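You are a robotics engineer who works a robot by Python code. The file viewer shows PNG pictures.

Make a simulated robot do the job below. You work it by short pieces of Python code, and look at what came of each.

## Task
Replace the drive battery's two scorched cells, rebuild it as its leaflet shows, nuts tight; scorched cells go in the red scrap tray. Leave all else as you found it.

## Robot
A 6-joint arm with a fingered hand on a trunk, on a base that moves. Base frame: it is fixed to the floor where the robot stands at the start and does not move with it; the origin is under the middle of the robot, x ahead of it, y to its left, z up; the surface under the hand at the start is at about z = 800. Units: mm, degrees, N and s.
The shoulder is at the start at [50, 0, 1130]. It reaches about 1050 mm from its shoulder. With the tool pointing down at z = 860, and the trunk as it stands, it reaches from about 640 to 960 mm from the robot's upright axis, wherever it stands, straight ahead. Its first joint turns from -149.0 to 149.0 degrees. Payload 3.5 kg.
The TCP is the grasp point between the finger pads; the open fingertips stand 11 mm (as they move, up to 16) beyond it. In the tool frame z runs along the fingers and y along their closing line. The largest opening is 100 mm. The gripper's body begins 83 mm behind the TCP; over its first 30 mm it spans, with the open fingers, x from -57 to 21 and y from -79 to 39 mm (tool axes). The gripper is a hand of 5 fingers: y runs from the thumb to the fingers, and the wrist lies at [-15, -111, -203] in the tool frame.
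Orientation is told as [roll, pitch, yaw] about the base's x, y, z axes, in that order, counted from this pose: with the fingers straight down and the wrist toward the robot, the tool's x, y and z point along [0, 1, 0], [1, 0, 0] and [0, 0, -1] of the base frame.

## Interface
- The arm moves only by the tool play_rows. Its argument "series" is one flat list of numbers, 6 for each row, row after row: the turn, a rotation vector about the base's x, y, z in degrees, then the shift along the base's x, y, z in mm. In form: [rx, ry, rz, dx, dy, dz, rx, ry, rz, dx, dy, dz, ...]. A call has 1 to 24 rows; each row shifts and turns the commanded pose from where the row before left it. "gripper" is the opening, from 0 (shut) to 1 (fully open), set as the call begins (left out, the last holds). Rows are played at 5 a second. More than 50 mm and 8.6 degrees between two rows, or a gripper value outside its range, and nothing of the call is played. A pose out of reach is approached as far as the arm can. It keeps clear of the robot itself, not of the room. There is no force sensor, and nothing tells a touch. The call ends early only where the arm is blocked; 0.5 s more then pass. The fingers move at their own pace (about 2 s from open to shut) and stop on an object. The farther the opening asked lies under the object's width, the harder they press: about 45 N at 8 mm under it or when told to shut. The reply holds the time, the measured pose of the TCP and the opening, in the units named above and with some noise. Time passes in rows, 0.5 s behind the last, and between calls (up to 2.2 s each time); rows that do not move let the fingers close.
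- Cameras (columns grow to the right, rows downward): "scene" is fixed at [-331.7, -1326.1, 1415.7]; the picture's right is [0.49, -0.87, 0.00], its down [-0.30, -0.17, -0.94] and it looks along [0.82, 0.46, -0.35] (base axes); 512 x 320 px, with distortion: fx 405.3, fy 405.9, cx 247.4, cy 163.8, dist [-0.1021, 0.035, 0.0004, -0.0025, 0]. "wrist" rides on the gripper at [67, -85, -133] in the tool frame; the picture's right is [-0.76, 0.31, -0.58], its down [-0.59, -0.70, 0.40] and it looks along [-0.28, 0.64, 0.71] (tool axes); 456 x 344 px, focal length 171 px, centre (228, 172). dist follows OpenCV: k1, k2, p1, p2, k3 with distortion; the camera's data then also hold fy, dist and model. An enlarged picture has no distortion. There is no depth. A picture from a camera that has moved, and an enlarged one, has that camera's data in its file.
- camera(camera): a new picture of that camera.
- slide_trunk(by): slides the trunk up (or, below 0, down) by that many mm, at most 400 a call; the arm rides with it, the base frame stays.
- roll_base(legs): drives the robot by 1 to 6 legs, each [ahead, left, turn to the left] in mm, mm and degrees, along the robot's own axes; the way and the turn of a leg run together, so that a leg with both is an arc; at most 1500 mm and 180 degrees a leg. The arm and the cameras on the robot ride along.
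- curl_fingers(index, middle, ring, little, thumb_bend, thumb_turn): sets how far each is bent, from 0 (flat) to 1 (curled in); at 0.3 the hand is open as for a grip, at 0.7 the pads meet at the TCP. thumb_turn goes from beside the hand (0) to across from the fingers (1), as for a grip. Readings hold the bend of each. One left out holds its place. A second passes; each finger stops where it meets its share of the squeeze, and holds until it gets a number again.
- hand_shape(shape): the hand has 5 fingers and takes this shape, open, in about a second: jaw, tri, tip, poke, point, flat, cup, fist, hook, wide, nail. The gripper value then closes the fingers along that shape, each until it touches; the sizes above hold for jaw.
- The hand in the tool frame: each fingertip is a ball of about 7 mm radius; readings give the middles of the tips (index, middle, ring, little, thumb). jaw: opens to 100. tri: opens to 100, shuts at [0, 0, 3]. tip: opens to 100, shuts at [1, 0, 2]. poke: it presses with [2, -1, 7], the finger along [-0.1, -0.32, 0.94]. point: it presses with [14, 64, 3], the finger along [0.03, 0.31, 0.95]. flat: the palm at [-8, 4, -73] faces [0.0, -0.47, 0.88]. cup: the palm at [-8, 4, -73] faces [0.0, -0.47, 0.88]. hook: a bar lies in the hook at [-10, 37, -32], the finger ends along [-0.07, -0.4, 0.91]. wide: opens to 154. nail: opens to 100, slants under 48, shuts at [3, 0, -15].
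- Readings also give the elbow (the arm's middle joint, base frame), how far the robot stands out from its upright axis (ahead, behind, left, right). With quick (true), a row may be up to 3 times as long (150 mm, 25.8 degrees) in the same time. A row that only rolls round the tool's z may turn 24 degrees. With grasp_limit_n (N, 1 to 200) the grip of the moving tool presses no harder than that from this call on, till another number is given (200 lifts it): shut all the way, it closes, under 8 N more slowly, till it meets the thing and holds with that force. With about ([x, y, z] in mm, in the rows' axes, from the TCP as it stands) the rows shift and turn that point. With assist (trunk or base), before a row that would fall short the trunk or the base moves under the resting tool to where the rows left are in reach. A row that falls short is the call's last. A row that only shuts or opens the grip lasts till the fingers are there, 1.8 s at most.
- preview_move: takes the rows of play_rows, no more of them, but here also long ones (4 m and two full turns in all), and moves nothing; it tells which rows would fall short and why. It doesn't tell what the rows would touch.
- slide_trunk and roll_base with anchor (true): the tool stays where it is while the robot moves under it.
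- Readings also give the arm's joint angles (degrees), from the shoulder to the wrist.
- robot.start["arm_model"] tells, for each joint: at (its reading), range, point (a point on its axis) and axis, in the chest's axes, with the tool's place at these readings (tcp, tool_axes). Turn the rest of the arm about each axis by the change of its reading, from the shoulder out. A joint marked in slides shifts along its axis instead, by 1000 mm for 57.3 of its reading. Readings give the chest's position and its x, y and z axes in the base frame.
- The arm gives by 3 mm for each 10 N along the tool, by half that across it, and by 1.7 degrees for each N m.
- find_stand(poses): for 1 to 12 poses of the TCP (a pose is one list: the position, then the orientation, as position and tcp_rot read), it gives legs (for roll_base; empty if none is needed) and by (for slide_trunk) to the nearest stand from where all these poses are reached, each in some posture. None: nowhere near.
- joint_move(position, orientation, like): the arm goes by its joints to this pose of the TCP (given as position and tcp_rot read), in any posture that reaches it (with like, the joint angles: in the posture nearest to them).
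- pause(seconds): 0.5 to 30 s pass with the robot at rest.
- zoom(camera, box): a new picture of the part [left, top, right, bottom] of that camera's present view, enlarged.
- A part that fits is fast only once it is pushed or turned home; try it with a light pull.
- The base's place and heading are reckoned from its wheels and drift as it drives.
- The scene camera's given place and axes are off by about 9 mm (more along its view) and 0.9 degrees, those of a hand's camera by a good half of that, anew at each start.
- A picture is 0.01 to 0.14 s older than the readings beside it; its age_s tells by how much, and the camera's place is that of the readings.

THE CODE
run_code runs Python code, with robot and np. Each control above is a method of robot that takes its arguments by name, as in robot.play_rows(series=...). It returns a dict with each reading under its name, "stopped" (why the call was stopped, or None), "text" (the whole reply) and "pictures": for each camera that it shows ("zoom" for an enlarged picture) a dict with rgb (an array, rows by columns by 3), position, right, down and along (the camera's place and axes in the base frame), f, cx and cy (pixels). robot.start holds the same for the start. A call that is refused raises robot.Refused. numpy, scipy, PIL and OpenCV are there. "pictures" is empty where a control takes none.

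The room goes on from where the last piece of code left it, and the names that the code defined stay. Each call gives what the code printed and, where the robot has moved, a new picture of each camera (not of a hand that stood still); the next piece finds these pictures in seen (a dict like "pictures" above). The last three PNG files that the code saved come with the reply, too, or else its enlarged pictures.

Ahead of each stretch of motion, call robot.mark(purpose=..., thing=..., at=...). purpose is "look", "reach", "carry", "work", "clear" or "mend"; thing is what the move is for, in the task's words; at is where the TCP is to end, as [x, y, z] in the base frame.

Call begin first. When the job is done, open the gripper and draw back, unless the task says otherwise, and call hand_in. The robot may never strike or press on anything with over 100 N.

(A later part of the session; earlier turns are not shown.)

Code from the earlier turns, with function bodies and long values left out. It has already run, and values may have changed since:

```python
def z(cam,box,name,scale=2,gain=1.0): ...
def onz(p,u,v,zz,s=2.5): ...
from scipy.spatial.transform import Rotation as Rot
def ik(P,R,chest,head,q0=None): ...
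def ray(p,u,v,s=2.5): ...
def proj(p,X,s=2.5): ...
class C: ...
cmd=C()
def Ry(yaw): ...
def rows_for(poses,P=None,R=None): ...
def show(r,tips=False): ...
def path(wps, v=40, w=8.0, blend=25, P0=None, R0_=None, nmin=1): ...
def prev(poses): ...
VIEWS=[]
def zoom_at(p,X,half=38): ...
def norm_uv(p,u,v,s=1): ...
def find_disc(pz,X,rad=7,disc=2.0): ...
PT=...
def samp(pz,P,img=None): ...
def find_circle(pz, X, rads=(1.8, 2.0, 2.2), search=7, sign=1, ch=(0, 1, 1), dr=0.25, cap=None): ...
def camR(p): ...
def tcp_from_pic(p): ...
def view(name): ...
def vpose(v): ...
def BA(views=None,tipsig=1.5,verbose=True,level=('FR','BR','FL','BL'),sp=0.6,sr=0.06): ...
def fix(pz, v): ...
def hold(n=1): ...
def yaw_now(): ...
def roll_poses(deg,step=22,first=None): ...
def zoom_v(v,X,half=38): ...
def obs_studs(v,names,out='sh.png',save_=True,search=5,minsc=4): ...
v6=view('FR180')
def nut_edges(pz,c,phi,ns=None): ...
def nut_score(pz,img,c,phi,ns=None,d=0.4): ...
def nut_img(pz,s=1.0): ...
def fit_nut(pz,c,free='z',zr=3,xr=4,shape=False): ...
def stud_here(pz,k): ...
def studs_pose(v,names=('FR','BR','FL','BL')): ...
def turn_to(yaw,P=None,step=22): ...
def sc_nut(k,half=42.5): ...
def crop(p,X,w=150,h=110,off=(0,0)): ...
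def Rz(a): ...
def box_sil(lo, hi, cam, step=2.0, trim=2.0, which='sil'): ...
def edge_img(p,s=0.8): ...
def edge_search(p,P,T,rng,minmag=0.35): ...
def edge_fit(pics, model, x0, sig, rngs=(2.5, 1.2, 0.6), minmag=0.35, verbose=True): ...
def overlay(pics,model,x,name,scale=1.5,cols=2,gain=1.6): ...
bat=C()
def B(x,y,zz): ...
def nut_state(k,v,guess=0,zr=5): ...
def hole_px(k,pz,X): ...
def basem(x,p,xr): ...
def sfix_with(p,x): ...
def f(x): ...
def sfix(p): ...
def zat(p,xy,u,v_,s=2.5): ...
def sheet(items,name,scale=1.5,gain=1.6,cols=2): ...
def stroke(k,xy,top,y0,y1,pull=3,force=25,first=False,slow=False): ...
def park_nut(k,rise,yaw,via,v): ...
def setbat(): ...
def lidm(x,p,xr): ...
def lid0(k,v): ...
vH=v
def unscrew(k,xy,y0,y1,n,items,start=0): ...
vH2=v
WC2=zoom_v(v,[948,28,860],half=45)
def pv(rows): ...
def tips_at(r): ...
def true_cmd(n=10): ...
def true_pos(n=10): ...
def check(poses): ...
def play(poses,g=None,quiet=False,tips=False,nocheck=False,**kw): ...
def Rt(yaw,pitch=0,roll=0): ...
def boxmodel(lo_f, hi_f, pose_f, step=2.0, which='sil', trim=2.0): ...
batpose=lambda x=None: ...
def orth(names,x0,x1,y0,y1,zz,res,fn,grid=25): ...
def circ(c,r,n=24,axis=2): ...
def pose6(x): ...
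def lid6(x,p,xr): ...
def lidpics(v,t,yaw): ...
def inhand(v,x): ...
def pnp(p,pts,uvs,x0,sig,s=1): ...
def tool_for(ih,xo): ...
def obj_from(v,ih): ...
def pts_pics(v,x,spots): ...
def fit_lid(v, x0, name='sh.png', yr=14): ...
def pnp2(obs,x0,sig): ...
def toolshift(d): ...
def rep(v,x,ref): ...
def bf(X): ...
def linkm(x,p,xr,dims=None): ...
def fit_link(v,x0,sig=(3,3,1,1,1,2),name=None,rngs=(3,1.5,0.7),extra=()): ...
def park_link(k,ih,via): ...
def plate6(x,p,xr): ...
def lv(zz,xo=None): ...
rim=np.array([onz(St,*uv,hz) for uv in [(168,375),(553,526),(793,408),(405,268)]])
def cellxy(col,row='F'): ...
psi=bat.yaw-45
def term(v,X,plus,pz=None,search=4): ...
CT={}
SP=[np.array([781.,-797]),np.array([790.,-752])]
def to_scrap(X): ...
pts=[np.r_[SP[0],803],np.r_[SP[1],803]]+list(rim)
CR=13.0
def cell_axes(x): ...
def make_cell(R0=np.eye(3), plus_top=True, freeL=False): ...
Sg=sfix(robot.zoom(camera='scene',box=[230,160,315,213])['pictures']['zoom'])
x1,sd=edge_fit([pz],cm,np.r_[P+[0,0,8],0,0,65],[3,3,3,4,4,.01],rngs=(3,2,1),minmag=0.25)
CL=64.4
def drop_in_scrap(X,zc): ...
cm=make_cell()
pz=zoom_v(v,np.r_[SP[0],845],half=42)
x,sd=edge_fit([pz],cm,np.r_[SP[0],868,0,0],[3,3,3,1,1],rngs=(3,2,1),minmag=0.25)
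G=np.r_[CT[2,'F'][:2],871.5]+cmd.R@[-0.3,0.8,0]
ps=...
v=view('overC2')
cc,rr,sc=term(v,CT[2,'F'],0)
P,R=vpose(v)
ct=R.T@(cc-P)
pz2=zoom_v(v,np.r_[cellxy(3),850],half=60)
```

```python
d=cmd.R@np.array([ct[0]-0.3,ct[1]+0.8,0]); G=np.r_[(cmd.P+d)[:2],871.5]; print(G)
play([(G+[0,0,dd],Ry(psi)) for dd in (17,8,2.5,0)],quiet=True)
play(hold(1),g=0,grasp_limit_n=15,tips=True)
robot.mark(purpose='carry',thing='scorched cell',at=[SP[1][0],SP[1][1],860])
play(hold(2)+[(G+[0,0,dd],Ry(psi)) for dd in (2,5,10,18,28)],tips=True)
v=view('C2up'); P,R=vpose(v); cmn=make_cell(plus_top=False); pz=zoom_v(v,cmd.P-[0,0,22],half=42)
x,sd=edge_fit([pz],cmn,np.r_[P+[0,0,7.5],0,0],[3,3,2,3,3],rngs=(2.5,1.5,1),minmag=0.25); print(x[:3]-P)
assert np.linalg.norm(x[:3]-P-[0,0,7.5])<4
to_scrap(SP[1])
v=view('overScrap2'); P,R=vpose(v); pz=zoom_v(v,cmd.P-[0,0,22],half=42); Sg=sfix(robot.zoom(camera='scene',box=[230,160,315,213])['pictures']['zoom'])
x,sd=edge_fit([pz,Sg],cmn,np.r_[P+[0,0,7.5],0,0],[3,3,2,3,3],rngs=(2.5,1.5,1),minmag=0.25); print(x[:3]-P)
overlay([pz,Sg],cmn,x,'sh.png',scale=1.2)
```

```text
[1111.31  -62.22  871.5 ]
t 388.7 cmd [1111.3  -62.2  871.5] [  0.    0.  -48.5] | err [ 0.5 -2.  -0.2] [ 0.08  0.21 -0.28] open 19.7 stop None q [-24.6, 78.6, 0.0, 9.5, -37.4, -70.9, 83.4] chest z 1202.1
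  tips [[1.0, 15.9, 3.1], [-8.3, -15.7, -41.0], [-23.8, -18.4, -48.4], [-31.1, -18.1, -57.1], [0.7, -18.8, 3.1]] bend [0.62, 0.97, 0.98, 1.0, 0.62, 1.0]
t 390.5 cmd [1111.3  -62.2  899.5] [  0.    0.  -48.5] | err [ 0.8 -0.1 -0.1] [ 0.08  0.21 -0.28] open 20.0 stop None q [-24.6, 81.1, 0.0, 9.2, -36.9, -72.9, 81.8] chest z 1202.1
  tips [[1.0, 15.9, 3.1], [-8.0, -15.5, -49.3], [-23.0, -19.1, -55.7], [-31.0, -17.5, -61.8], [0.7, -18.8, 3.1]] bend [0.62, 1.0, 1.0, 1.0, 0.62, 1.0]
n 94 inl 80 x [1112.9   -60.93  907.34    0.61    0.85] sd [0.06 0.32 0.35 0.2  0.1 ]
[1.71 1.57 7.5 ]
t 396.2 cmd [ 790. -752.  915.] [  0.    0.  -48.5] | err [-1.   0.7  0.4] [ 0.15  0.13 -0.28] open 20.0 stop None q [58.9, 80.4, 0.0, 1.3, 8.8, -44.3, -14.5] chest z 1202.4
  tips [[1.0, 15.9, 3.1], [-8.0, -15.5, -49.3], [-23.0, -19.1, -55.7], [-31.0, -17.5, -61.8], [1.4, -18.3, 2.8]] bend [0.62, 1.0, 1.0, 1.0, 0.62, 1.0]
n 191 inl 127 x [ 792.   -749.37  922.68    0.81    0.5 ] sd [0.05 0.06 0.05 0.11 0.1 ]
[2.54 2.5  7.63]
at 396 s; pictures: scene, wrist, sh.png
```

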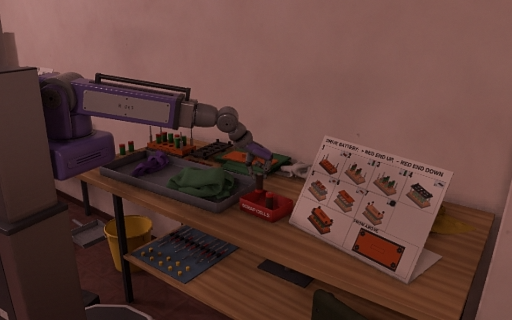

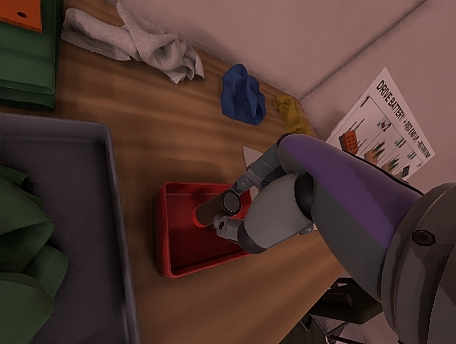

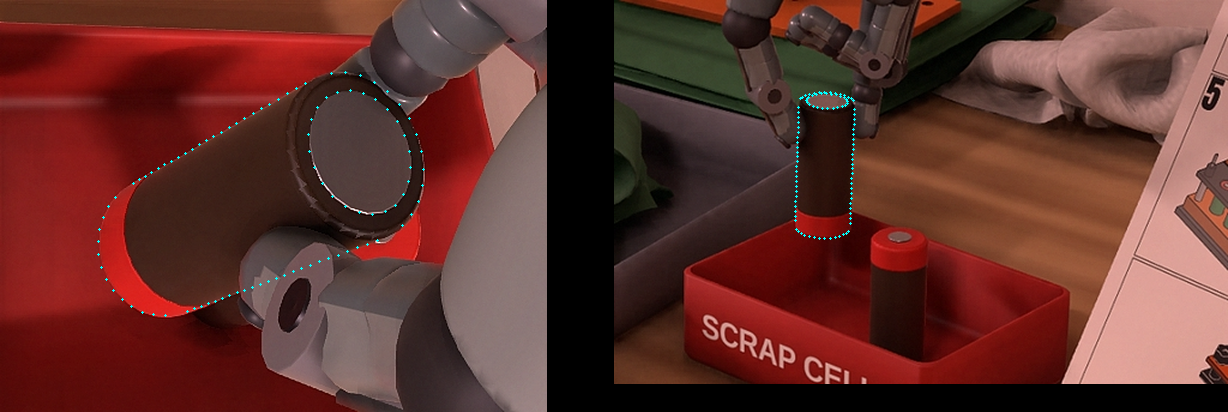

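```python
drop_in_scrap(SP[1],860.2)
Sg=z('scene',[230,165,315,218],'s.png',1.5,2.0)
VN={w['name']:w for w in VIEWS}
pics=[fix(WC2,vH2),fix(VN['linkLup']['pic'],VN['linkLup']),fix(vH['pic'],vH),fix(v6['pic'],v6)]
for p in pics: p.pop('_e',None)
cm=make_cell(); SPARE=[]
for X in ([919,28,871],[973,28,871]):
    x,sd=edge_fit(pics,cm,np.r_[X,0,0],[4,4,4,.5,.5],rngs=(5,3,1.5),minmag=0.3); SPARE.append(x)
mm=lambda x,p,xr:(np.r_[cm(SPARE[0],p,SPARE[0])[0],cm(SPARE[1],p,SPARE[1])[0]],None)
overlay(pics[:1],mm,None,'sh.png',scale=2)
```

```text
t 397.6 cmd [ 790.  -752.   860.2] [  0.    0.  -48.5] | err [-0.2  1.7  0. ] [ 0.15  0.13 -0.28] open 20.1 stop None q [58.8, 74.4, 0.0, 2.0, 9.8, -38.4, -15.9] chest z 1202.5
n 346 inl 106 x [918.84  28.01 870.49  -0.61  -0.26] sd [0.08 0.05 0.07 0.1  0.14]
n 370 inl 114 x [972.98  27.65 870.35  -1.4   -0.63] sd [0.06 0.04 0.06 0.09 0.12]
at 400 s; pictures: scene, wrist, s.png, sh.png
```

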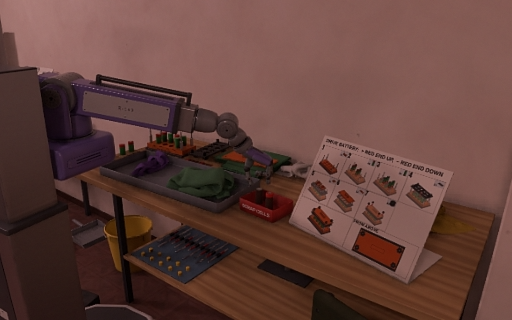

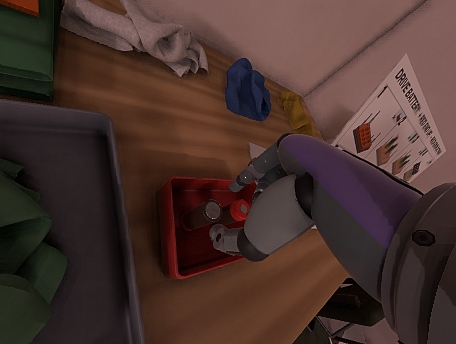

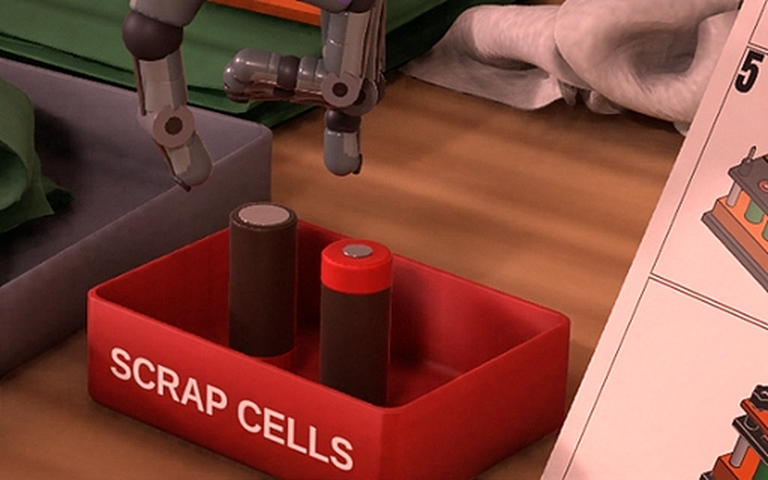

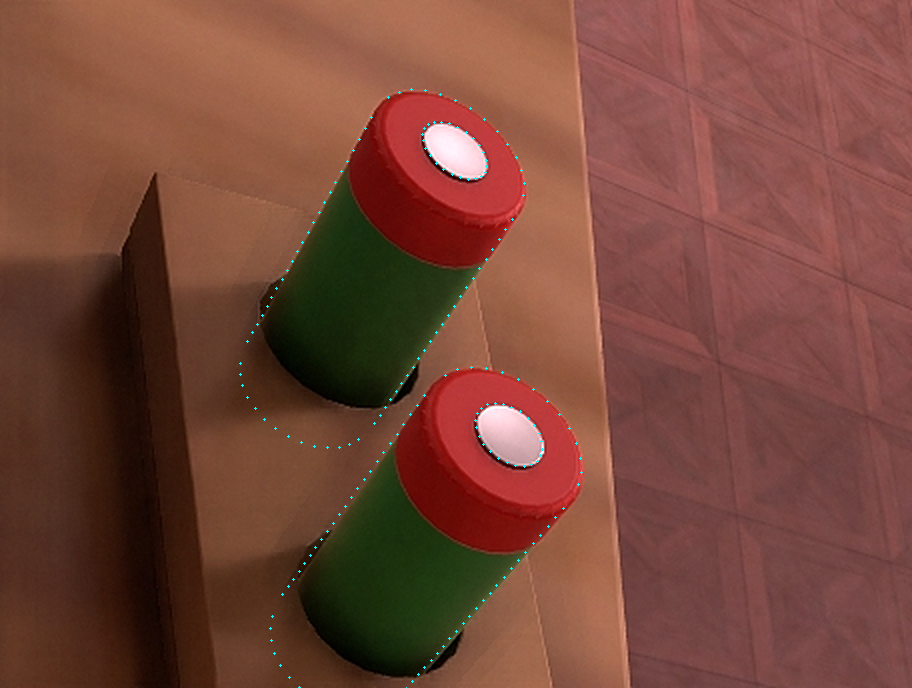

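```python
G=np.r_[SPARE[0][:2],862.3]
robot.mark(purpose='reach',thing='spare cell',at=G.tolist())
ps=path([([800,-745,935],Ry(psi)),([940,-650,945],Ry(psi)),([1035,-420,950],Ry(psi)),([1020,-150,950],Ry(psi)),(G+[8,-12,65],Ry(psi)),(G+[0,0,23],Ry(psi))],v=45,blend=28)
play(ps,g=0.41,tips=True)
v=view('overS0'); P,R=vpose(v)
cc,rr,sc=term(v,SPARE[0][:3]+[0,0,0.7],1); ct=R.T@(cc-P); print(cc,sc,'cell in tool',ct)
pzs=[zoom_v(v,SPARE[i][:3]-[0,0,20],half=42) for i in (0,1)]
for i in (0,1):
    x,sd=edge_fit([pzs[i]],cm,SPARE[i],[2,2,.3,1,1],rngs=(2.5,1.5,1),minmag=0.25); print(R.T@(x[:3]-P))
WHo=zoom_v(v,[948,28,818],half=75); sheet([(WHo,[])],'sh.png',scale=2.2)
```

```text
t 405.3 cmd [918.8  28.  885.3] [  0.    0.  -48.5] | err [-1.5  0.8 -1.5] [ 0.08  0.21 -0.28] open 37.5 stop None q [-42.8, 77.6, 0.0, 3.1, -37.3, -80.9, 98.7] chest z 1202.5
  tips [[0.5, 27.0, 3.5], [-8.9, -12.1, -32.3], [-24.2, -15.8, -41.1], [-33.7, -16.2, -48.9], [0.4, -27.2, 2.6]] bend [0.52, 0.91, 0.94, 0.96, 0.54, 1.0]
[919.29  26.21 871.19] 7.591205846390064 cell in tool [ 0.12  2.57 13.11]
n 86 inl 79 x [919.34  26.21 870.56   0.88   0.01] sd [0.06 0.21 0.25 0.44 0.11]
[ 0.16  2.61 13.74]
n 86 inl 75 x [973.64  25.53 870.37   0.49   0.1 ] sd [0.12 0.21 0.25 0.41 0.24]
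[40.53 38.93 13.7 ]
at 405 s; pictures: scene, wrist, sh.png
```

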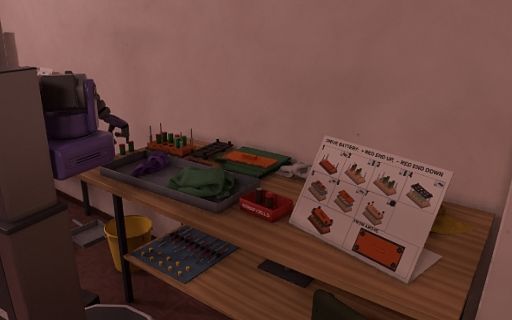

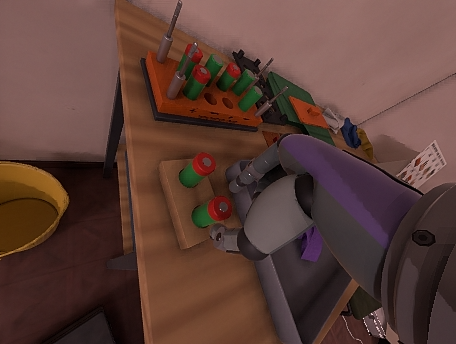

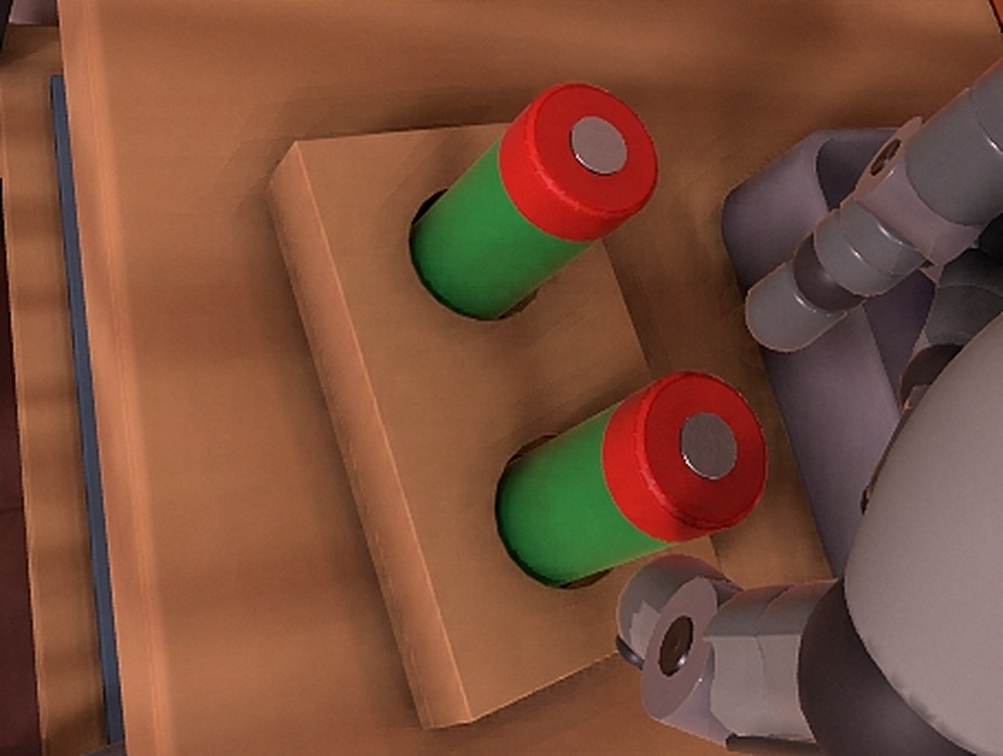

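```python
SPARE[1]=x.copy()
print('holder',[onz(WHo,*uv,817,2.2).round(1).tolist() for uv in [(297,141),(469,722)]],[zat(WHo,onz(WHo,*a,817,2.2),*b,2.2) for a,b in [((297,141),(271,183)),((469,722),(422,729))]])
d=cmd.R@np.array([ct[0]-0.6,ct[1]+0.8,0]); G=np.r_[(cmd.P+d)[:2],cmd.P[2]-21.8]; print(G)
play([(G+[0,0,dd],Ry(psi)) for dd in (16,8,2.5,0)],quiet=True)
play(hold(1),g=0,grasp_limit_n=15,tips=True)
X3=cellxy(3)
robot.mark(purpose='carry',thing='spare cell',at=[X3[0],X3[1],872])
ps=hold(2)+[(G+[0,0,dd],Ry(psi)) for dd in (2,6,14,28)]
ps+=path([(G+[0,0,84],Ry(psi)),([1035,-70,945],Ry(psi)),([X3[0]-8,X3[1],925],Ry(psi)),([X3[0]-1,X3[1]-1,899],Ry(psi))],P0=ps[-1][0],v=36,blend=20)
play(ps,tips=True)
v=view('overSock3')
def sock(v,col,pz=None):
    X=np.r_[cellxy(col),832.0]; pz=pz or zoom_v(v,X,half=42)
    m=lambda x,p,xr:circ([x[0],x[1],832.0],x[2],48)
    return m,pz
P,R=vpose(v); pz=zoom_v(v,cmd.P-[0,0,35],half=48); Sg=sfix(robot.zoom(camera='scene',box=[135,112,220,165])['pictures']['zoom'])
x,sd=edge_fit([pz],cm,np.r_[P+[0,0,7.5],0,0],[3,3,1,3,3],rngs=(2.5,1.5,1),minmag=0.25); print(x[:3]-P)
mm=lambda x_,p,xr:(np.r_[cm(x,p,x)[0],circ(np.r_[X3,832],14.5,48)[0],circ(np.r_[cellxy(2),832],14.5,48)[0]],None)
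overlay([pz,crop(Sg,np.r_[X3,860],300,230)],mm,None,'sh.png',scale=1.8,gain=2.0)
```

```text
holder [[1003.9, 53.0, 817.0], [891.2, 54.7, 817.0]] [(np.float64(797.7638910750811), np.float64(0.460740761899848)), (np.float64(795.5769945808166), np.float64(0.33818142786951355))]
[920.72  25.17 863.5 ]
t 408.0 cmd [920.7  25.2 863.5] [  0.    0.  -48.5] | err [ 0.9  0.  -0.3] [ 0.01  0.14 -0.28] open 18.9 stop None q [-42.3, 75.5, 0.0, 3.4, -37.6, -79.0, 99.6] chest z 1202.5
  tips [[2.3, 15.3, 2.9], [-7.9, -15.4, -39.6], [-22.9, -18.7, -46.5], [-30.8, -17.0, -56.0], [0.3, -20.9, 2.6]] bend [0.63, 0.96, 0.97, 1.0, 0.6, 1.0]
t 411.9 cmd [1108.1 -104.8  899. ] [  0.    0.  -48.5] | err [0.2 0.  0.6] [ 0.08  0.21 -0.28] open 24.1 stop None q [-21.1, 80.8, 0.0, 8.2, -36.6, -70.6, 79.1] chest z 1203.2
  tips [[1.1, 13.1, 2.6], [-7.7, -15.5, -48.4], [-22.2, -20.9, -54.8], [-32.6, -16.8, -62.9], [2.3, -20.2, 3.3]] bend [0.65, 1.0, 1.0, 1.0, 0.6, 1.0]
n 94 inl 86 x [1107.66 -102.92  906.16    0.7    -0.09] sd [0.06 0.36 0.39 0.2  0.09]
[-0.65  2.44  6.83]
at 412 s; pictures: scene, wrist, sh.png
```

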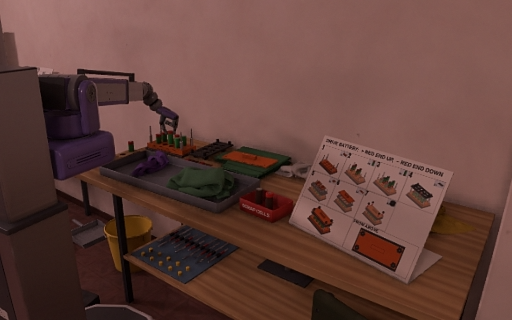

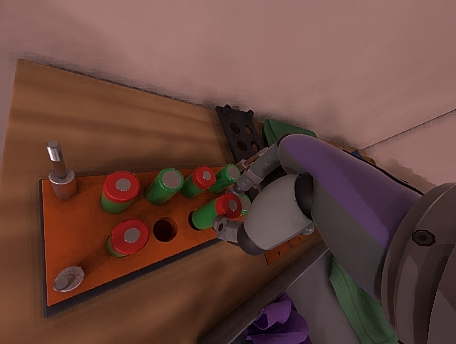

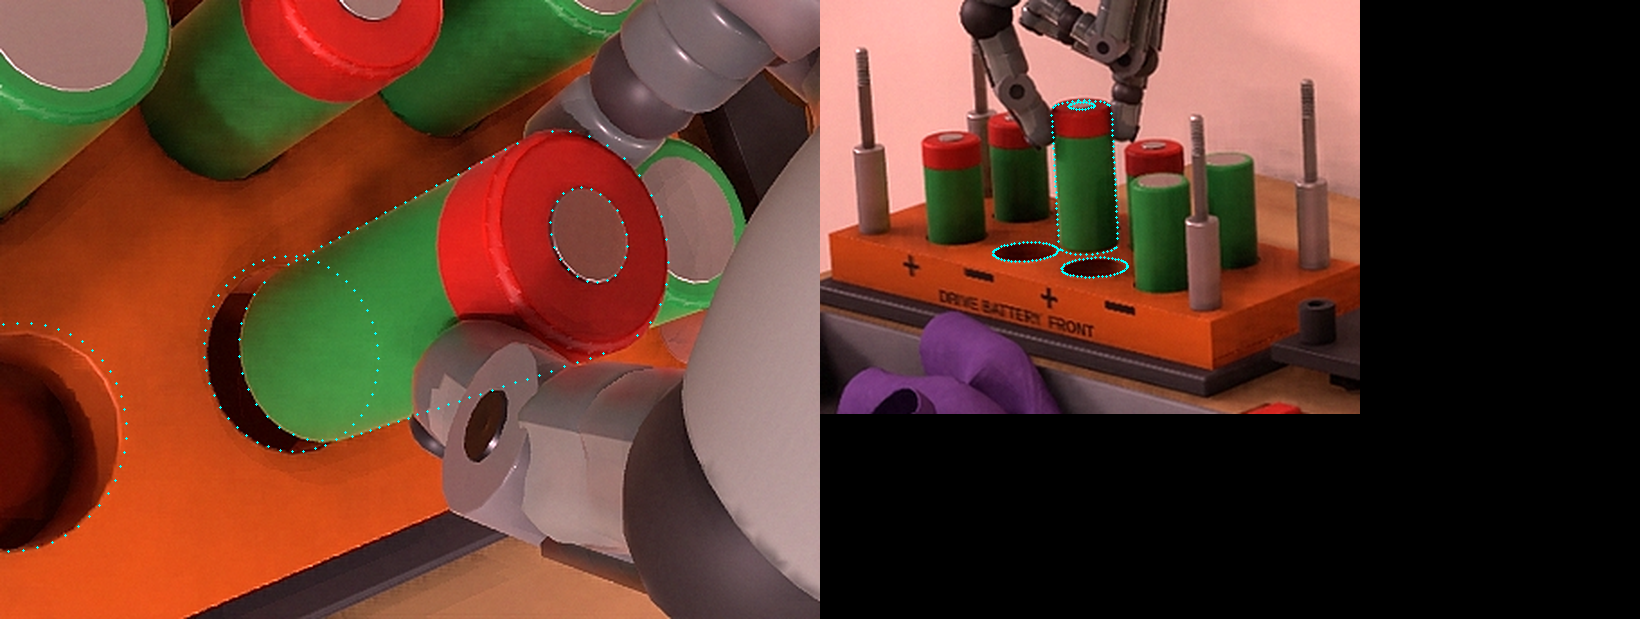

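```python
def cell_ends(x,R0=np.eye(3)):
    R=R0@cell_axes(x); return np.array(x[:3]),np.array(x[:3])-R[:,2]*CL
pz2=zoom_v(v,np.r_[cellxy(2),832],half=42)
def sockm(cols):
    def m(x,p,xr):
        Ps,Ts=zip(*[circ(np.r_[cellxy(c)+x[:2],832+x[3]],x[2],40) for c in cols]); return np.concatenate(Ps),np.concatenate(Ts)
    return m
xs,sd=edge_fit([pz2,pz],sockm([2,3]),[0,0,14.2,0],[2,2,1,.3],rngs=(1.5,1,.6),minmag=0.25)
offs=[]
for c,r_ in ((1,'F'),(1,'B'),(2,'B'),(3,'B')):
    X=np.r_[cellxy(c,r_),880.0 if c%2 else 879.5]; cc,rr,sc=term(v,X,c%2); offs.append(cc-X); print(c,r_,(cc-X).round(2),round(sc,1))
xj,sd=edge_fit([pz,Sg],cm,x,[3,3,1,3,3],rngs=(1.5,1),minmag=0.25)
print(cell_ends(x),cell_ends(xj),X3+xs[:2])
```

```text
n 109 inl 97 x [-0.61  0.48 13.68 -0.14] sd [0.04 0.11 0.03 0.25]
1 F [-0.6  0.5  0. ] 9.1
1 B [-0.8  0.4  0. ] 10.1
2 B [-0.7   0.35  0.  ] 7.6
3 B [-1.    1.05  0.  ] 9.3
n 193 inl 126 x [1107.68 -102.33  907.02    0.27   -0.14] sd [0.05 0.07 0.05 0.12 0.09]
(array([1107.66, -102.92,  906.16]), array([1107.76, -102.14,  841.77])) (array([1107.68, -102.33,  907.02]), array([1107.84, -102.02,  842.63])) [1108.48 -103.34]
at 412 s; pictures: 751_zoom.png, 752_zoom.png, 753_zoom.png
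```

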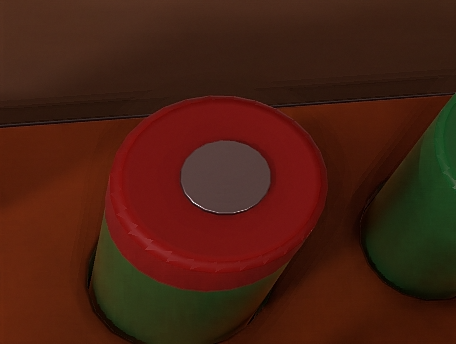

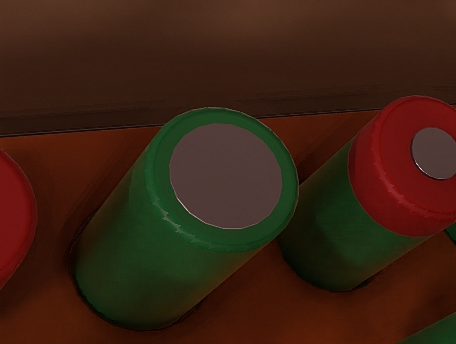

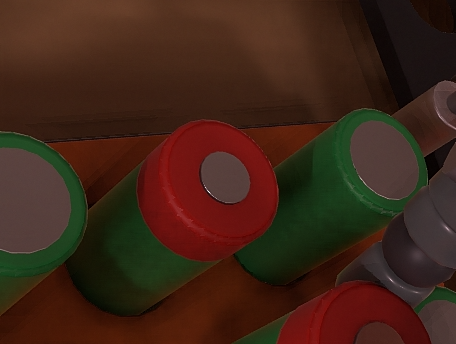

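```python
def cell_vs_socket(col,plus_top,x0,R0=np.eye(3),cols=(2,3),name='sh.png'):
    v=view('sock'); model=make_cell(R0,plus_top)
    mid=cell_ends(x0,R0); pz=zoom_v(v,0.35*mid[0]+0.65*mid[1],half=48)
    x,sd=edge_fit([pz],model,x0,[3,3,.7,2,2],rngs=(2,1.2,.8),minmag=0.25)
    offs=[]
    for c,r_ in ((1,'F'),(1,'B'),(2,'B'),(3,'B')):
        X=np.r_[cellxy(c,r_),880.0 if c%2 else 879.5]; cc,rr,sc=term(v,X,c%2)
        if sc>6.5: offs.append((cc-X)[:2])
    o=np.median(offs,0); 
    pz2=zoom_v(v,np.r_[cellxy(2),832],half=42)
    xs,sd=edge_fit([pz2,pz],sockm(cols),[o[0],o[1],13.7,0],[1,1,.05,.1],rngs=(1,.6),minmag=0.25)
    top,bot=cell_ends(x,R0); S_=cellxy(col)+(xs[:2]+o)/2
    print('terminals',o,'sockets',xs[:2],'top',top,'bottom',bot,'need',S_-bot[:2])
    mm=lambda x_,p,xr:(np.r_[model(x,p,x)[0],circ(np.r_[S_,832],13.7,48)[0]],None); overlay([pz],mm,None,name,scale=1.5,gain=2.0)
    return v,x,S_-bot[:2]
d=np.array([0.7,-1.25,-8.0]); play([(cmd.P+d*[1,1,0.6],cmd.R),(cmd.P+d,cmd.R)],quiet=True)
v,x,need=cell_vs_socket(3,True,np.r_[(x[:3]+xj[:3])/2+d,0.5,-0.1])
```

```text
n 92 inl 86 x [1107.93 -102.67  898.4     0.67   -0.35] sd [0.06 0.33 0.37 0.19 0.09]
n 111 inl 98 x [-0.22  0.75 13.67 -0.01] sd [0.04 0.05 0.02 0.1 ]
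terminals [-0.28  0.8 ] sockets [-0.22  0.75] top [1107.93 -102.67  898.4 ] bottom [1108.32 -101.92  834.  ] need [ 0.53 -1.13]
at 413 s; pictures: scene, wrist, sh.png
```

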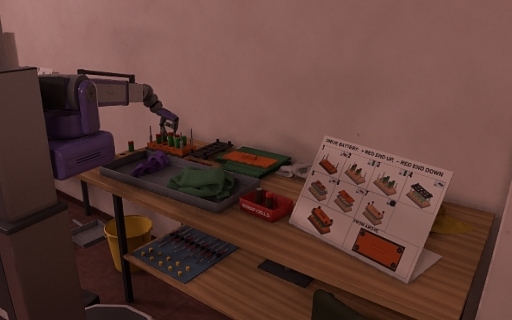

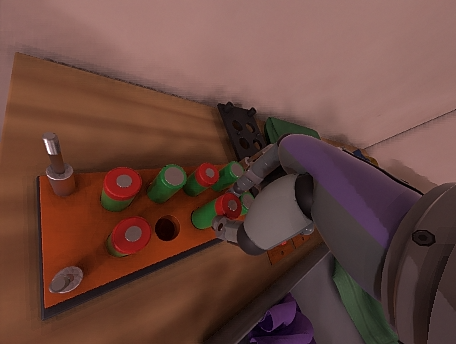

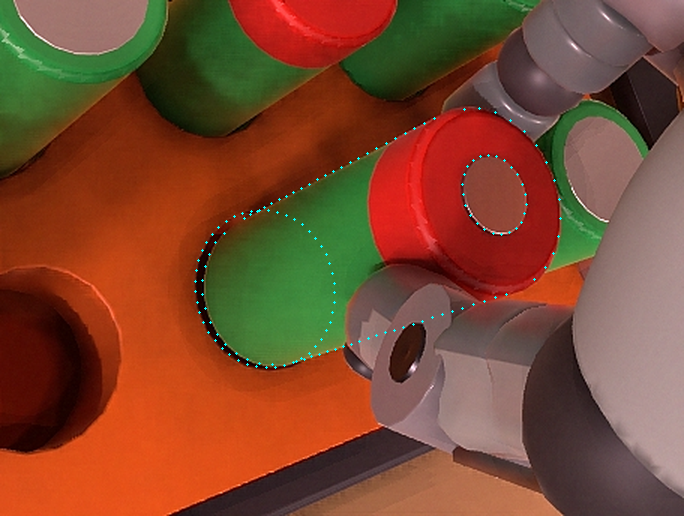

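```python
robot.mark(purpose='work',thing='spare cell',at=(cmd.P+[0.5,-1.1,-21]).tolist())
P0=cmd.P+[0.55,-1.15,0]
play([(P0+[0,0,d],cmd.R) for d in (-0.5,-2,-4.5,-8)],tips=True)
v,x,need=cell_vs_socket(3,True,x+[0.5,-1.1,-8,0,0])
```

```text
t 414.4 cmd [1109.3 -107.2  883. ] [  0.    0.  -48.5] | err [0.6 0.1 0. ] [ 0.08  0.21 -0.28] open 24.1 stop None q [-20.8, 79.4, 0.0, 8.3, -36.9, -69.3, 79.8] chest z 1203.2
  tips [[1.1, 13.1, 2.6], [-7.7, -15.5, -48.4], [-22.2, -20.9, -54.8], [-32.6, -16.8, -62.9], [2.3, -20.2, 3.3]] bend [0.65, 1.0, 1.0, 1.0, 0.6, 1.0]
n 92 inl 79 x [1108.91 -104.96  890.41    0.52   -0.61] sd [0.06 0.35 0.38 0.22 0.1 ]
n 119 inl 107 x [-0.24  0.94 13.7  -0.02] sd [0.04 0.06 0.02 0.1 ]
terminals [-0.17  0.97] sockets [-0.24  0.94] top [1108.91 -104.96  890.41] bottom [1109.59 -104.37  826.02] need [-0.71  1.51]
at 414 s; pictures: scene, wrist, sh.png
```

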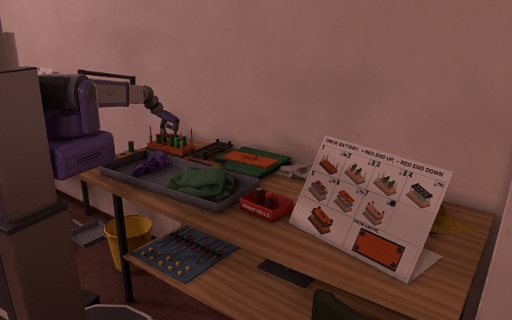

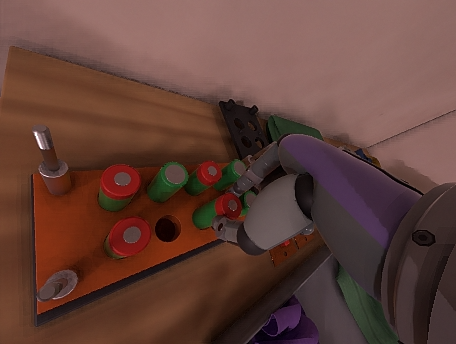

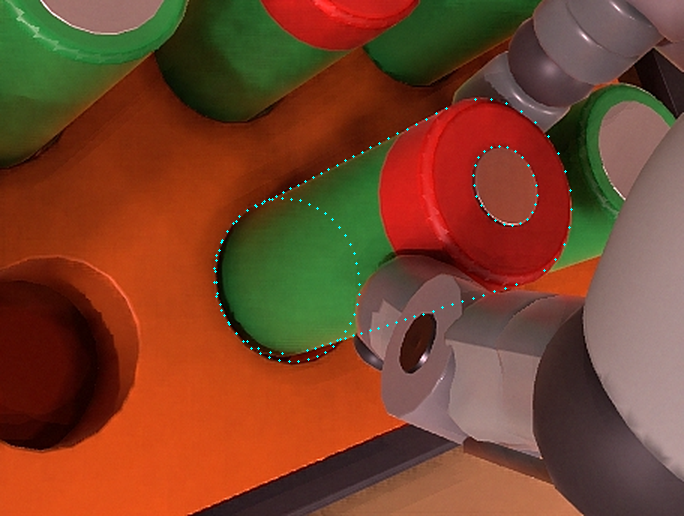

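```python
P0=cmd.P+[-0.6,1.2,0]
play([(P0+[0,0,d],cmd.R) for d in (-2,-6,-10,-12,-13)],tips=True)
v=view('C3home'); v['load']=1
Sg=sfix(robot.zoom(camera='scene',box=[135,112,220,165])['pictures']['zoom'])
x,sd=edge_fit([zoom_v(v,cmd.P-[0,0,10],half=42)],cm,np.r_[X3,879.3,0,0],[3,3,1.5,2,2],rngs=(2,1.2,.8),minmag=0.25)
sheet([(crop(Sg,np.r_[X3,860],300,200),[tuple(proj(Sg,np.r_[cellxy(c,r_),880],1)-[0,0]) for c,r_ in ()])],'s.png',scale=3.5,gain=2.0)
```

```text
t 415.7 cmd [1108.7 -106.   870. ] [  0.    0.  -48.5] | err [0.3 0.  1.3] [ 0.01  0.14 -0.28] open 24.1 stop None q [-21.0, 78.3, 0.0, 8.5, -37.2, -68.5, 80.7] chest z 1203.3
  tips [[1.1, 13.1, 2.6], [-7.7, -15.5, -48.4], [-22.2, -20.9, -54.8], [-32.6, -16.8, -62.9], [2.3, -20.2, 3.3]] bend [0.65, 1.0, 1.0, 1.0, 0.6, 1.0]
n 74 inl 63 x [1108.23 -104.14  878.48    0.34   -0.28] sd [0.06 0.41 0.46 0.52 0.14]
at 416 s; pictures: scene, wrist, s.png
```

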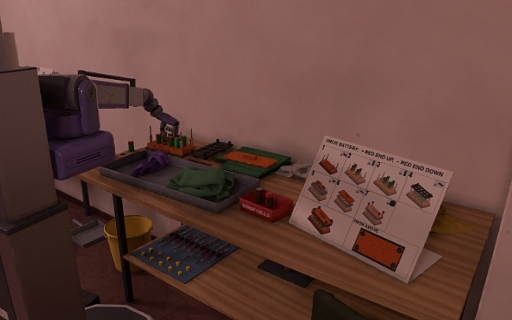

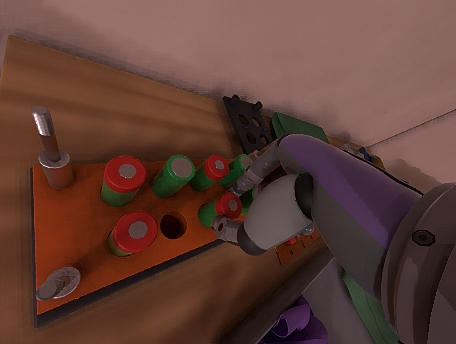

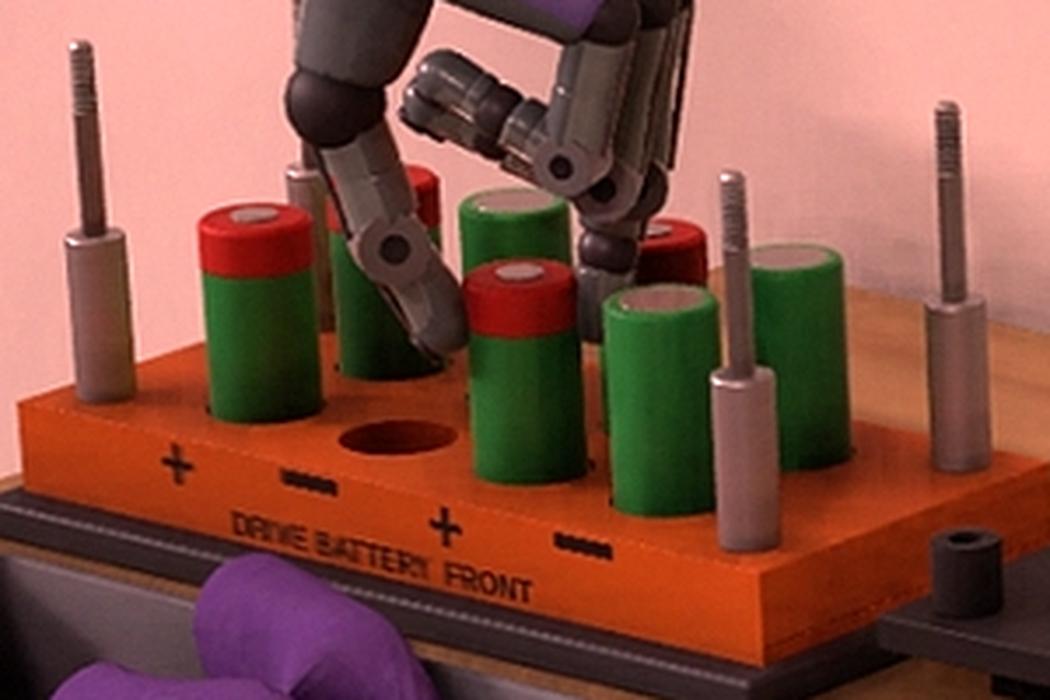

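```python
robot.mark(purpose='clear',thing='spare cell',at=(cmd.P+[0,0,32]).tolist())
play([(cmd.P+[0,0,1],cmd.R)]*2+[(cmd.P+[0,0,d],cmd.R) for d in (10,32)],g=0.40,quiet=True)
v=view('C3left')
cc,rr,sc=term(v,np.r_[X3,880],1); print(bf(cc),sc, [bf(term(v,np.r_[cellxy(c,r_),880],1)[0]).round(1) for c,r_ in((1,'F'),(3,'B'))])
hold_m=boxmodel(lambda x:[-x[2],-x[3],801],lambda x:[x[2],x[3],x[4]],lambda x:(Rz(x[5]),np.array([x[0],x[1],0])),which='all')
pics=[fix(WC2,vH2),WHo,fix(vH['pic'],vH),fix(v6['pic'],v6)]
for p in pics: p.pop('_e',None)
xh_,sd=edge_fit(pics,hold_m,[947,26,56,29,818,-0.7],[3,3,3,3,3,2],rngs=(3,2,1),minmag=0.2); overlay(pics[:2],hold_m,xh_,'sh.png',scale=1.4,gain=2.0)
def Rtl(psi_,tau): return Ry(psi_)@Rot.from_euler('y',-tau,degrees=True).as_matrix()
def hand_spheres(op):
    h=op/2+5.5; e=h-18
    S=[(0.5,h,3.5,6.5),(1,26+e*.8,-11,7),(3,33+e*.6,-31,9.5),(5,32,-52,8),(8,30,-76,11),
       (0,-h,3,7.5),(0,-26-e*.9,-9,8),(0,-33-e*.8,-20,11),(2,-47-e*.3,-52,14),(3,-48,-85,19),
       (-9,-12,-33,7),(-10,5,-27,7.5),(-11,25,-27,9.5),(-13,28,-76,11),(-24,-17,-41,7),(-27,0,-33,7.5),(-30,20,-29,9.5),(-31,24,-78,11),(-33,-16,-49,7),(-46,12,-38,9.5),(-48,17,-80,11),
       (-15,0,-95,20),(-40,-10,-98,18),(5,-10,-98,18),(-15,-35,-115,32),(-15,-54,-127,38),(-15,-80,-160,42),(-15,-111,-203,52),(75,-97,-146,25),(45,-85,-140,14)]
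    return np.array(S,float)
def dbox(Q,c,yaw,lo,hi):
    q=(Q-np.r_[c[:2],0])@Rz(yaw); d=np.maximum(np.array(lo)-q,q-np.array(hi)); return np.linalg.norm(np.maximum(d,0),axis=1)+np.minimum(d.max(1),0)
def dcyl(Q,c,r,z0,z1):
    d=np.stack([np.linalg.norm(Q[:,:2]-np.array(c[:2]),axis=1)-r,np.maximum(z0-Q[:,2],Q[:,2]-z1)],1); return np.linalg.norm(np.maximum(d,0),axis=1)+np.minimum(d.max(1),0)
ENV={'table':lambda Q:dbox(Q,[700,127],-8.3,[0,-1500,765],[670,0,801]),'wall':lambda Q:dbox(Q,[700,127],-8.3,[672,-1500,0],[900,900,2000]),
 'holder':lambda Q:dbox(Q,xh_[:2],xh_[5],[-xh_[2],-xh_[3],801],[xh_[2],xh_[3],xh_[4]]),'tray':lambda Q:dbox(Q,[983,-52],-4.4,[-265,-590,801],[0,0,842]),
 'purple':lambda Q:dbox(Q,[983,-52],-4.4,[-245,-195,801],[-5,-50,875]),'block':lambda Q:dbox(Q,bat.c,bat.yaw,[-50,-115,801],[50,115,832]),'foot':lambda Q:dbox(Q,bat.c,bat.yaw,[-57,-122,801],[57,122,809])}
for k in ('FR','BR','FL','BL'):
    ENV['stud'+k]=lambda Q,k=k:np.minimum(dcyl(Q,PT[k],3,830,918),dcyl(Q,PT[k],6.5,830,872.5))
for c in (1,2,3,4):
    for r_ in 'FB':
        if (c,r_)!=(2,'F'): ENV['cell%d%s'%(c,r_)]=lambda Q,c=c,r_=r_:dcyl(Q,cellxy(c,r_),13,815,880)
def clear(poses,op=40,skip=(),n=3):
    S=hand_spheres(op); res={}
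    for i,(P,R) in enumerate(poses):
        Q=S[:,:3]@R.T+P
        sh=np.array([450,-253,1202.]); w=P+R@[-15,-111,-203]; u=(sh-w)/np.linalg.norm(sh-w); Q=np.r_[Q,[w+u*s for s in(60,120,180,240,300)]]; rad=np.r_[S[:,3],[52,72,72,72,85]]
        for k,f in ENV.items():
            if k in skip: continue
            d=f(Q)-rad; j=np.argmin(d)
            if k not in res or d[j]<res[k][0]: res[k]=(round(d[j],1),i,int(j))
    print(sorted(res.items(),key=lambda a:a[1][0])[:n])
C2=np.array([973.3,26.5,838.0])
for ps_ in (0,10,20):
  for tau in (82,90):
    a=(C2,Rtl(ps_,tau)); b=(np.array([968,26,xh_[4]+13]),Rtl(ps_,tau-90)); c=(np.array([968,47,xh_[4]+13]),Rtl(ps_,tau))
    print(ps_,tau,[ (lambda s:(s[0].round(0).tolist(),s[1]))(ik(p,R,np.array([401,-253,1202.]),0,[-40,80,0,8,0,-70,40])) for p,R in (a,b)]); clear([a,b,c])
```

```text
[-22.06 -19.26 880.  ] 8.036784097345393 [array([-21.2,  63.9, 880. ]), array([ 20.4, -19.7, 880. ])]
n 856 inl 389 x [946.21  26.68  54.82  29.49 823.11  -0.54] sd [0.03 0.02 0.02 0.02 0.03 0.03]
0 82 [([-49.0, 63.0, 0.0, 13.0, -79.0, -98.0, 33.0], np.True_), ([-30.0, 70.0, 0.0, 1.0, -20.0, -36.0, 46.0], np.True_)]
[('holder', (np.float64(2.5), 1, 5)), ('table', (np.float64(24.6), 1, 5)), ('tray', (np.float64(27.4), 1, 19))]
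0 90 [([-50.0, 61.0, 0.0, 14.0, -84.0, -101.0, 29.0], np.True_), ([-33.0, 71.0, 0.0, 2.0, -29.0, -43.0, 49.0], np.True_)]
[('holder', (np.float64(2.5), 1, 5)), ('table', (np.float64(19.1), 0, 9)), ('tray', (np.float64(35.6), 1, 19))]
10 82 [([-50.0, 62.0, 0.0, 11.0, -83.0, -90.0, 33.0], np.True_), ([-28.0, 70.0, 0.0, 1.0, -8.0, -33.0, 26.0], np.True_)]
[('holder', (np.float64(2.5), 1, 5)), ('table', (np.float64(24.6), 1, 5)), ('tray', (np.float64(30.2), 1, 19))]
10 90 [([-51.0, 60.0, 0.0, 12.0, -88.0, -93.0, 30.0], np.True_), ([-31.0, 71.0, 0.0, 1.0, -20.0, -38.0, 33.0], np.True_)]
[('holder', (np.float64(2.5), 2, 7)), ('table', (np.float64(15.5), 0, 9)), ('tray', (np.float64(38.1), 1, 19))]
20 82 [([-51.0, 60.0, 0.0, 9.0, -88.0, -81.0, 34.0], np.True_), ([-25.0, 70.0, 0.0, 1.0, 6.0, -33.0, 4.0], np.True_)]
[('holder', (np.float64(2.5), 1, 5)), ('table', (np.float64(5.5), 0, 28)), ('tray', (np.float64(35.3), 1, 19))]
20 90 [([-51.0, 58.0, 0.0, 10.0, -93.0, -85.0, 32.0], np.True_), ([-29.0, 71.0, 0.0, 1.0, -9.0, -35.0, 14.0], np.True_)]
[('table', (np.float64(-2.3), 0, 28)), ('holder', (np.float64(-1.0), 0, 8)), ('tray', (np.float64(42.3), 1, 19))]
at 417 s; pictures: scene, wrist, sh.png
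```

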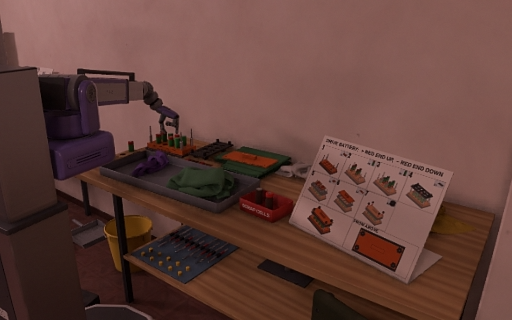

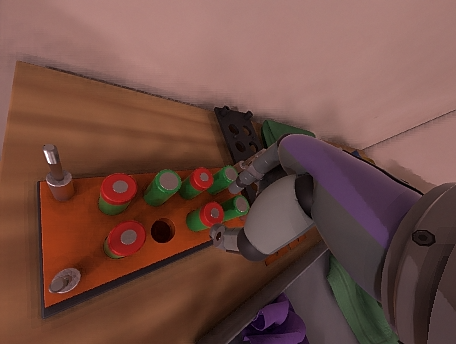

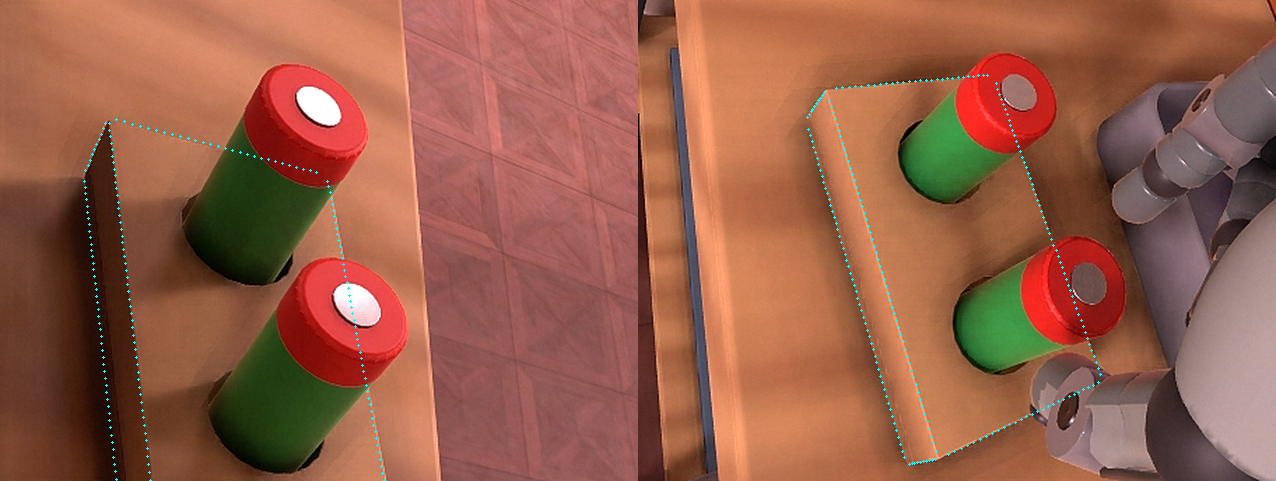

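```python
ENV['spare']=lambda Q:dcyl(Q,[973.3,26.5],13,805,871)
TAU=85
Rh=Rtl(0,TAU); pin=np.array([0.8,-1.0,3.2])   # where the cell's axis should cross, tool frame
Gs=np.array([973.3,26.4,838.5])-Rh@pin
robot.mark(purpose='reach',thing='spare cell',at=Gs.tolist())
ps=path([([1095,-100,950],Rtl(-42,8)),([1010,20,945],Rtl(-15,52)),(Gs+[2,40,45],Rtl(0,80)),(Gs+[0,28,4],Rh)],v=36,w=8.0,blend=20)
print(len(ps)); clear(ps,n=5); print(check(ps+[(Gs,Rh)]))
```

```text
14
[('holder', (np.float64(12.7), 13, 5)), ('spare', (np.float64(16.7), 13, 5)), ('cell3F', (np.float64(30.6), 0, 0)), ('cell4F', (np.float64(32.5), 0, 0)), ('table', (np.float64(33.3), 13, 7))]
True
at 417 s; pictures: scene, wrist
```

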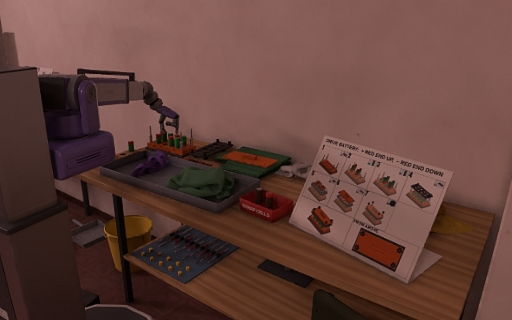

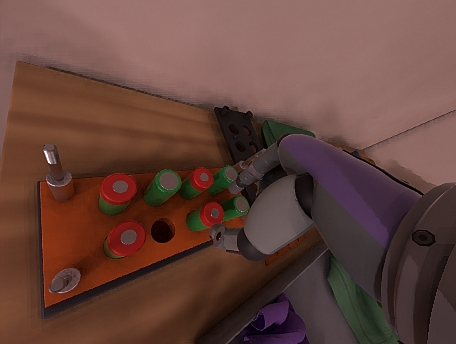

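```python
play(ps,g=0.42,tips=True)
v=view('preSide'); P,R=vpose(v)
pz=zoom_v(v,[973.3,26.4,848],half=45)
Sg=sfix(robot.zoom(camera='scene',box=[95,115,180,168])['pictures']['zoom'])
def make_cell2(R0=np.eye(3),plus_top=True,fr=(0.05,0.95),ends=(1,1)):
    base=make_cell(R0,plus_top)
    def m(x,p,xr):
        Pr,_=base(xr,p,xr); Rr=R0@cell_axes(xr); f=-((Pr-xr[:3])@Rr[:,2])/CL
        keep=((f>=fr[0]-1e-6)&(f<=fr[1]+1e-6))|((f<0.02)&bool(ends[0]))|((f>0.98)&bool(ends[1]))
        P_,T_=base(x,p,xr); return P_[keep],T_[keep]
    return m
cmt=make_cell2(fr=(0.05,0.68),ends=(1,0))
x,sd=edge_fit([pz],cmt,np.r_[973.3,26.4,870.4,0,0],[3,3,3,.5,.5],rngs=(3,2,1),minmag=0.25)
print('mid in tool',R.T@(x[:3]-[0,0,32]-P))
overlay([pz,Sg],cmt,x,'sh.png',scale=1.4,gain=2.0)
```

```text
t 420.4 cmd [974.3  57.5 843.6] [-85.   0.   0.] | err [-0.6 -1.  -0.1] [-0.1  0.1 -0.1] open 35.6 stop None q [-51.1, 63.6, 0.0, 14.4, -80.0, -100.7, 30.8] chest z 1203.1
  tips [[0.5, 27.8, 3.8], [-8.6, -12.0, -31.6], [-22.9, -16.7, -40.6], [-34.6, -16.3, -47.3], [0.2, -28.1, 2.6]] bend [0.51, 0.91, 0.94, 0.96, 0.53, 1.0]
n 32 inl 30 x [974.08  25.92 870.47  -0.02   0.05] sd [0.46 0.75 0.41 0.44 0.34]
mid in tool [ 2.5   0.43 31.12]
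at 421 s; pictures: scene, wrist, sh.png
```

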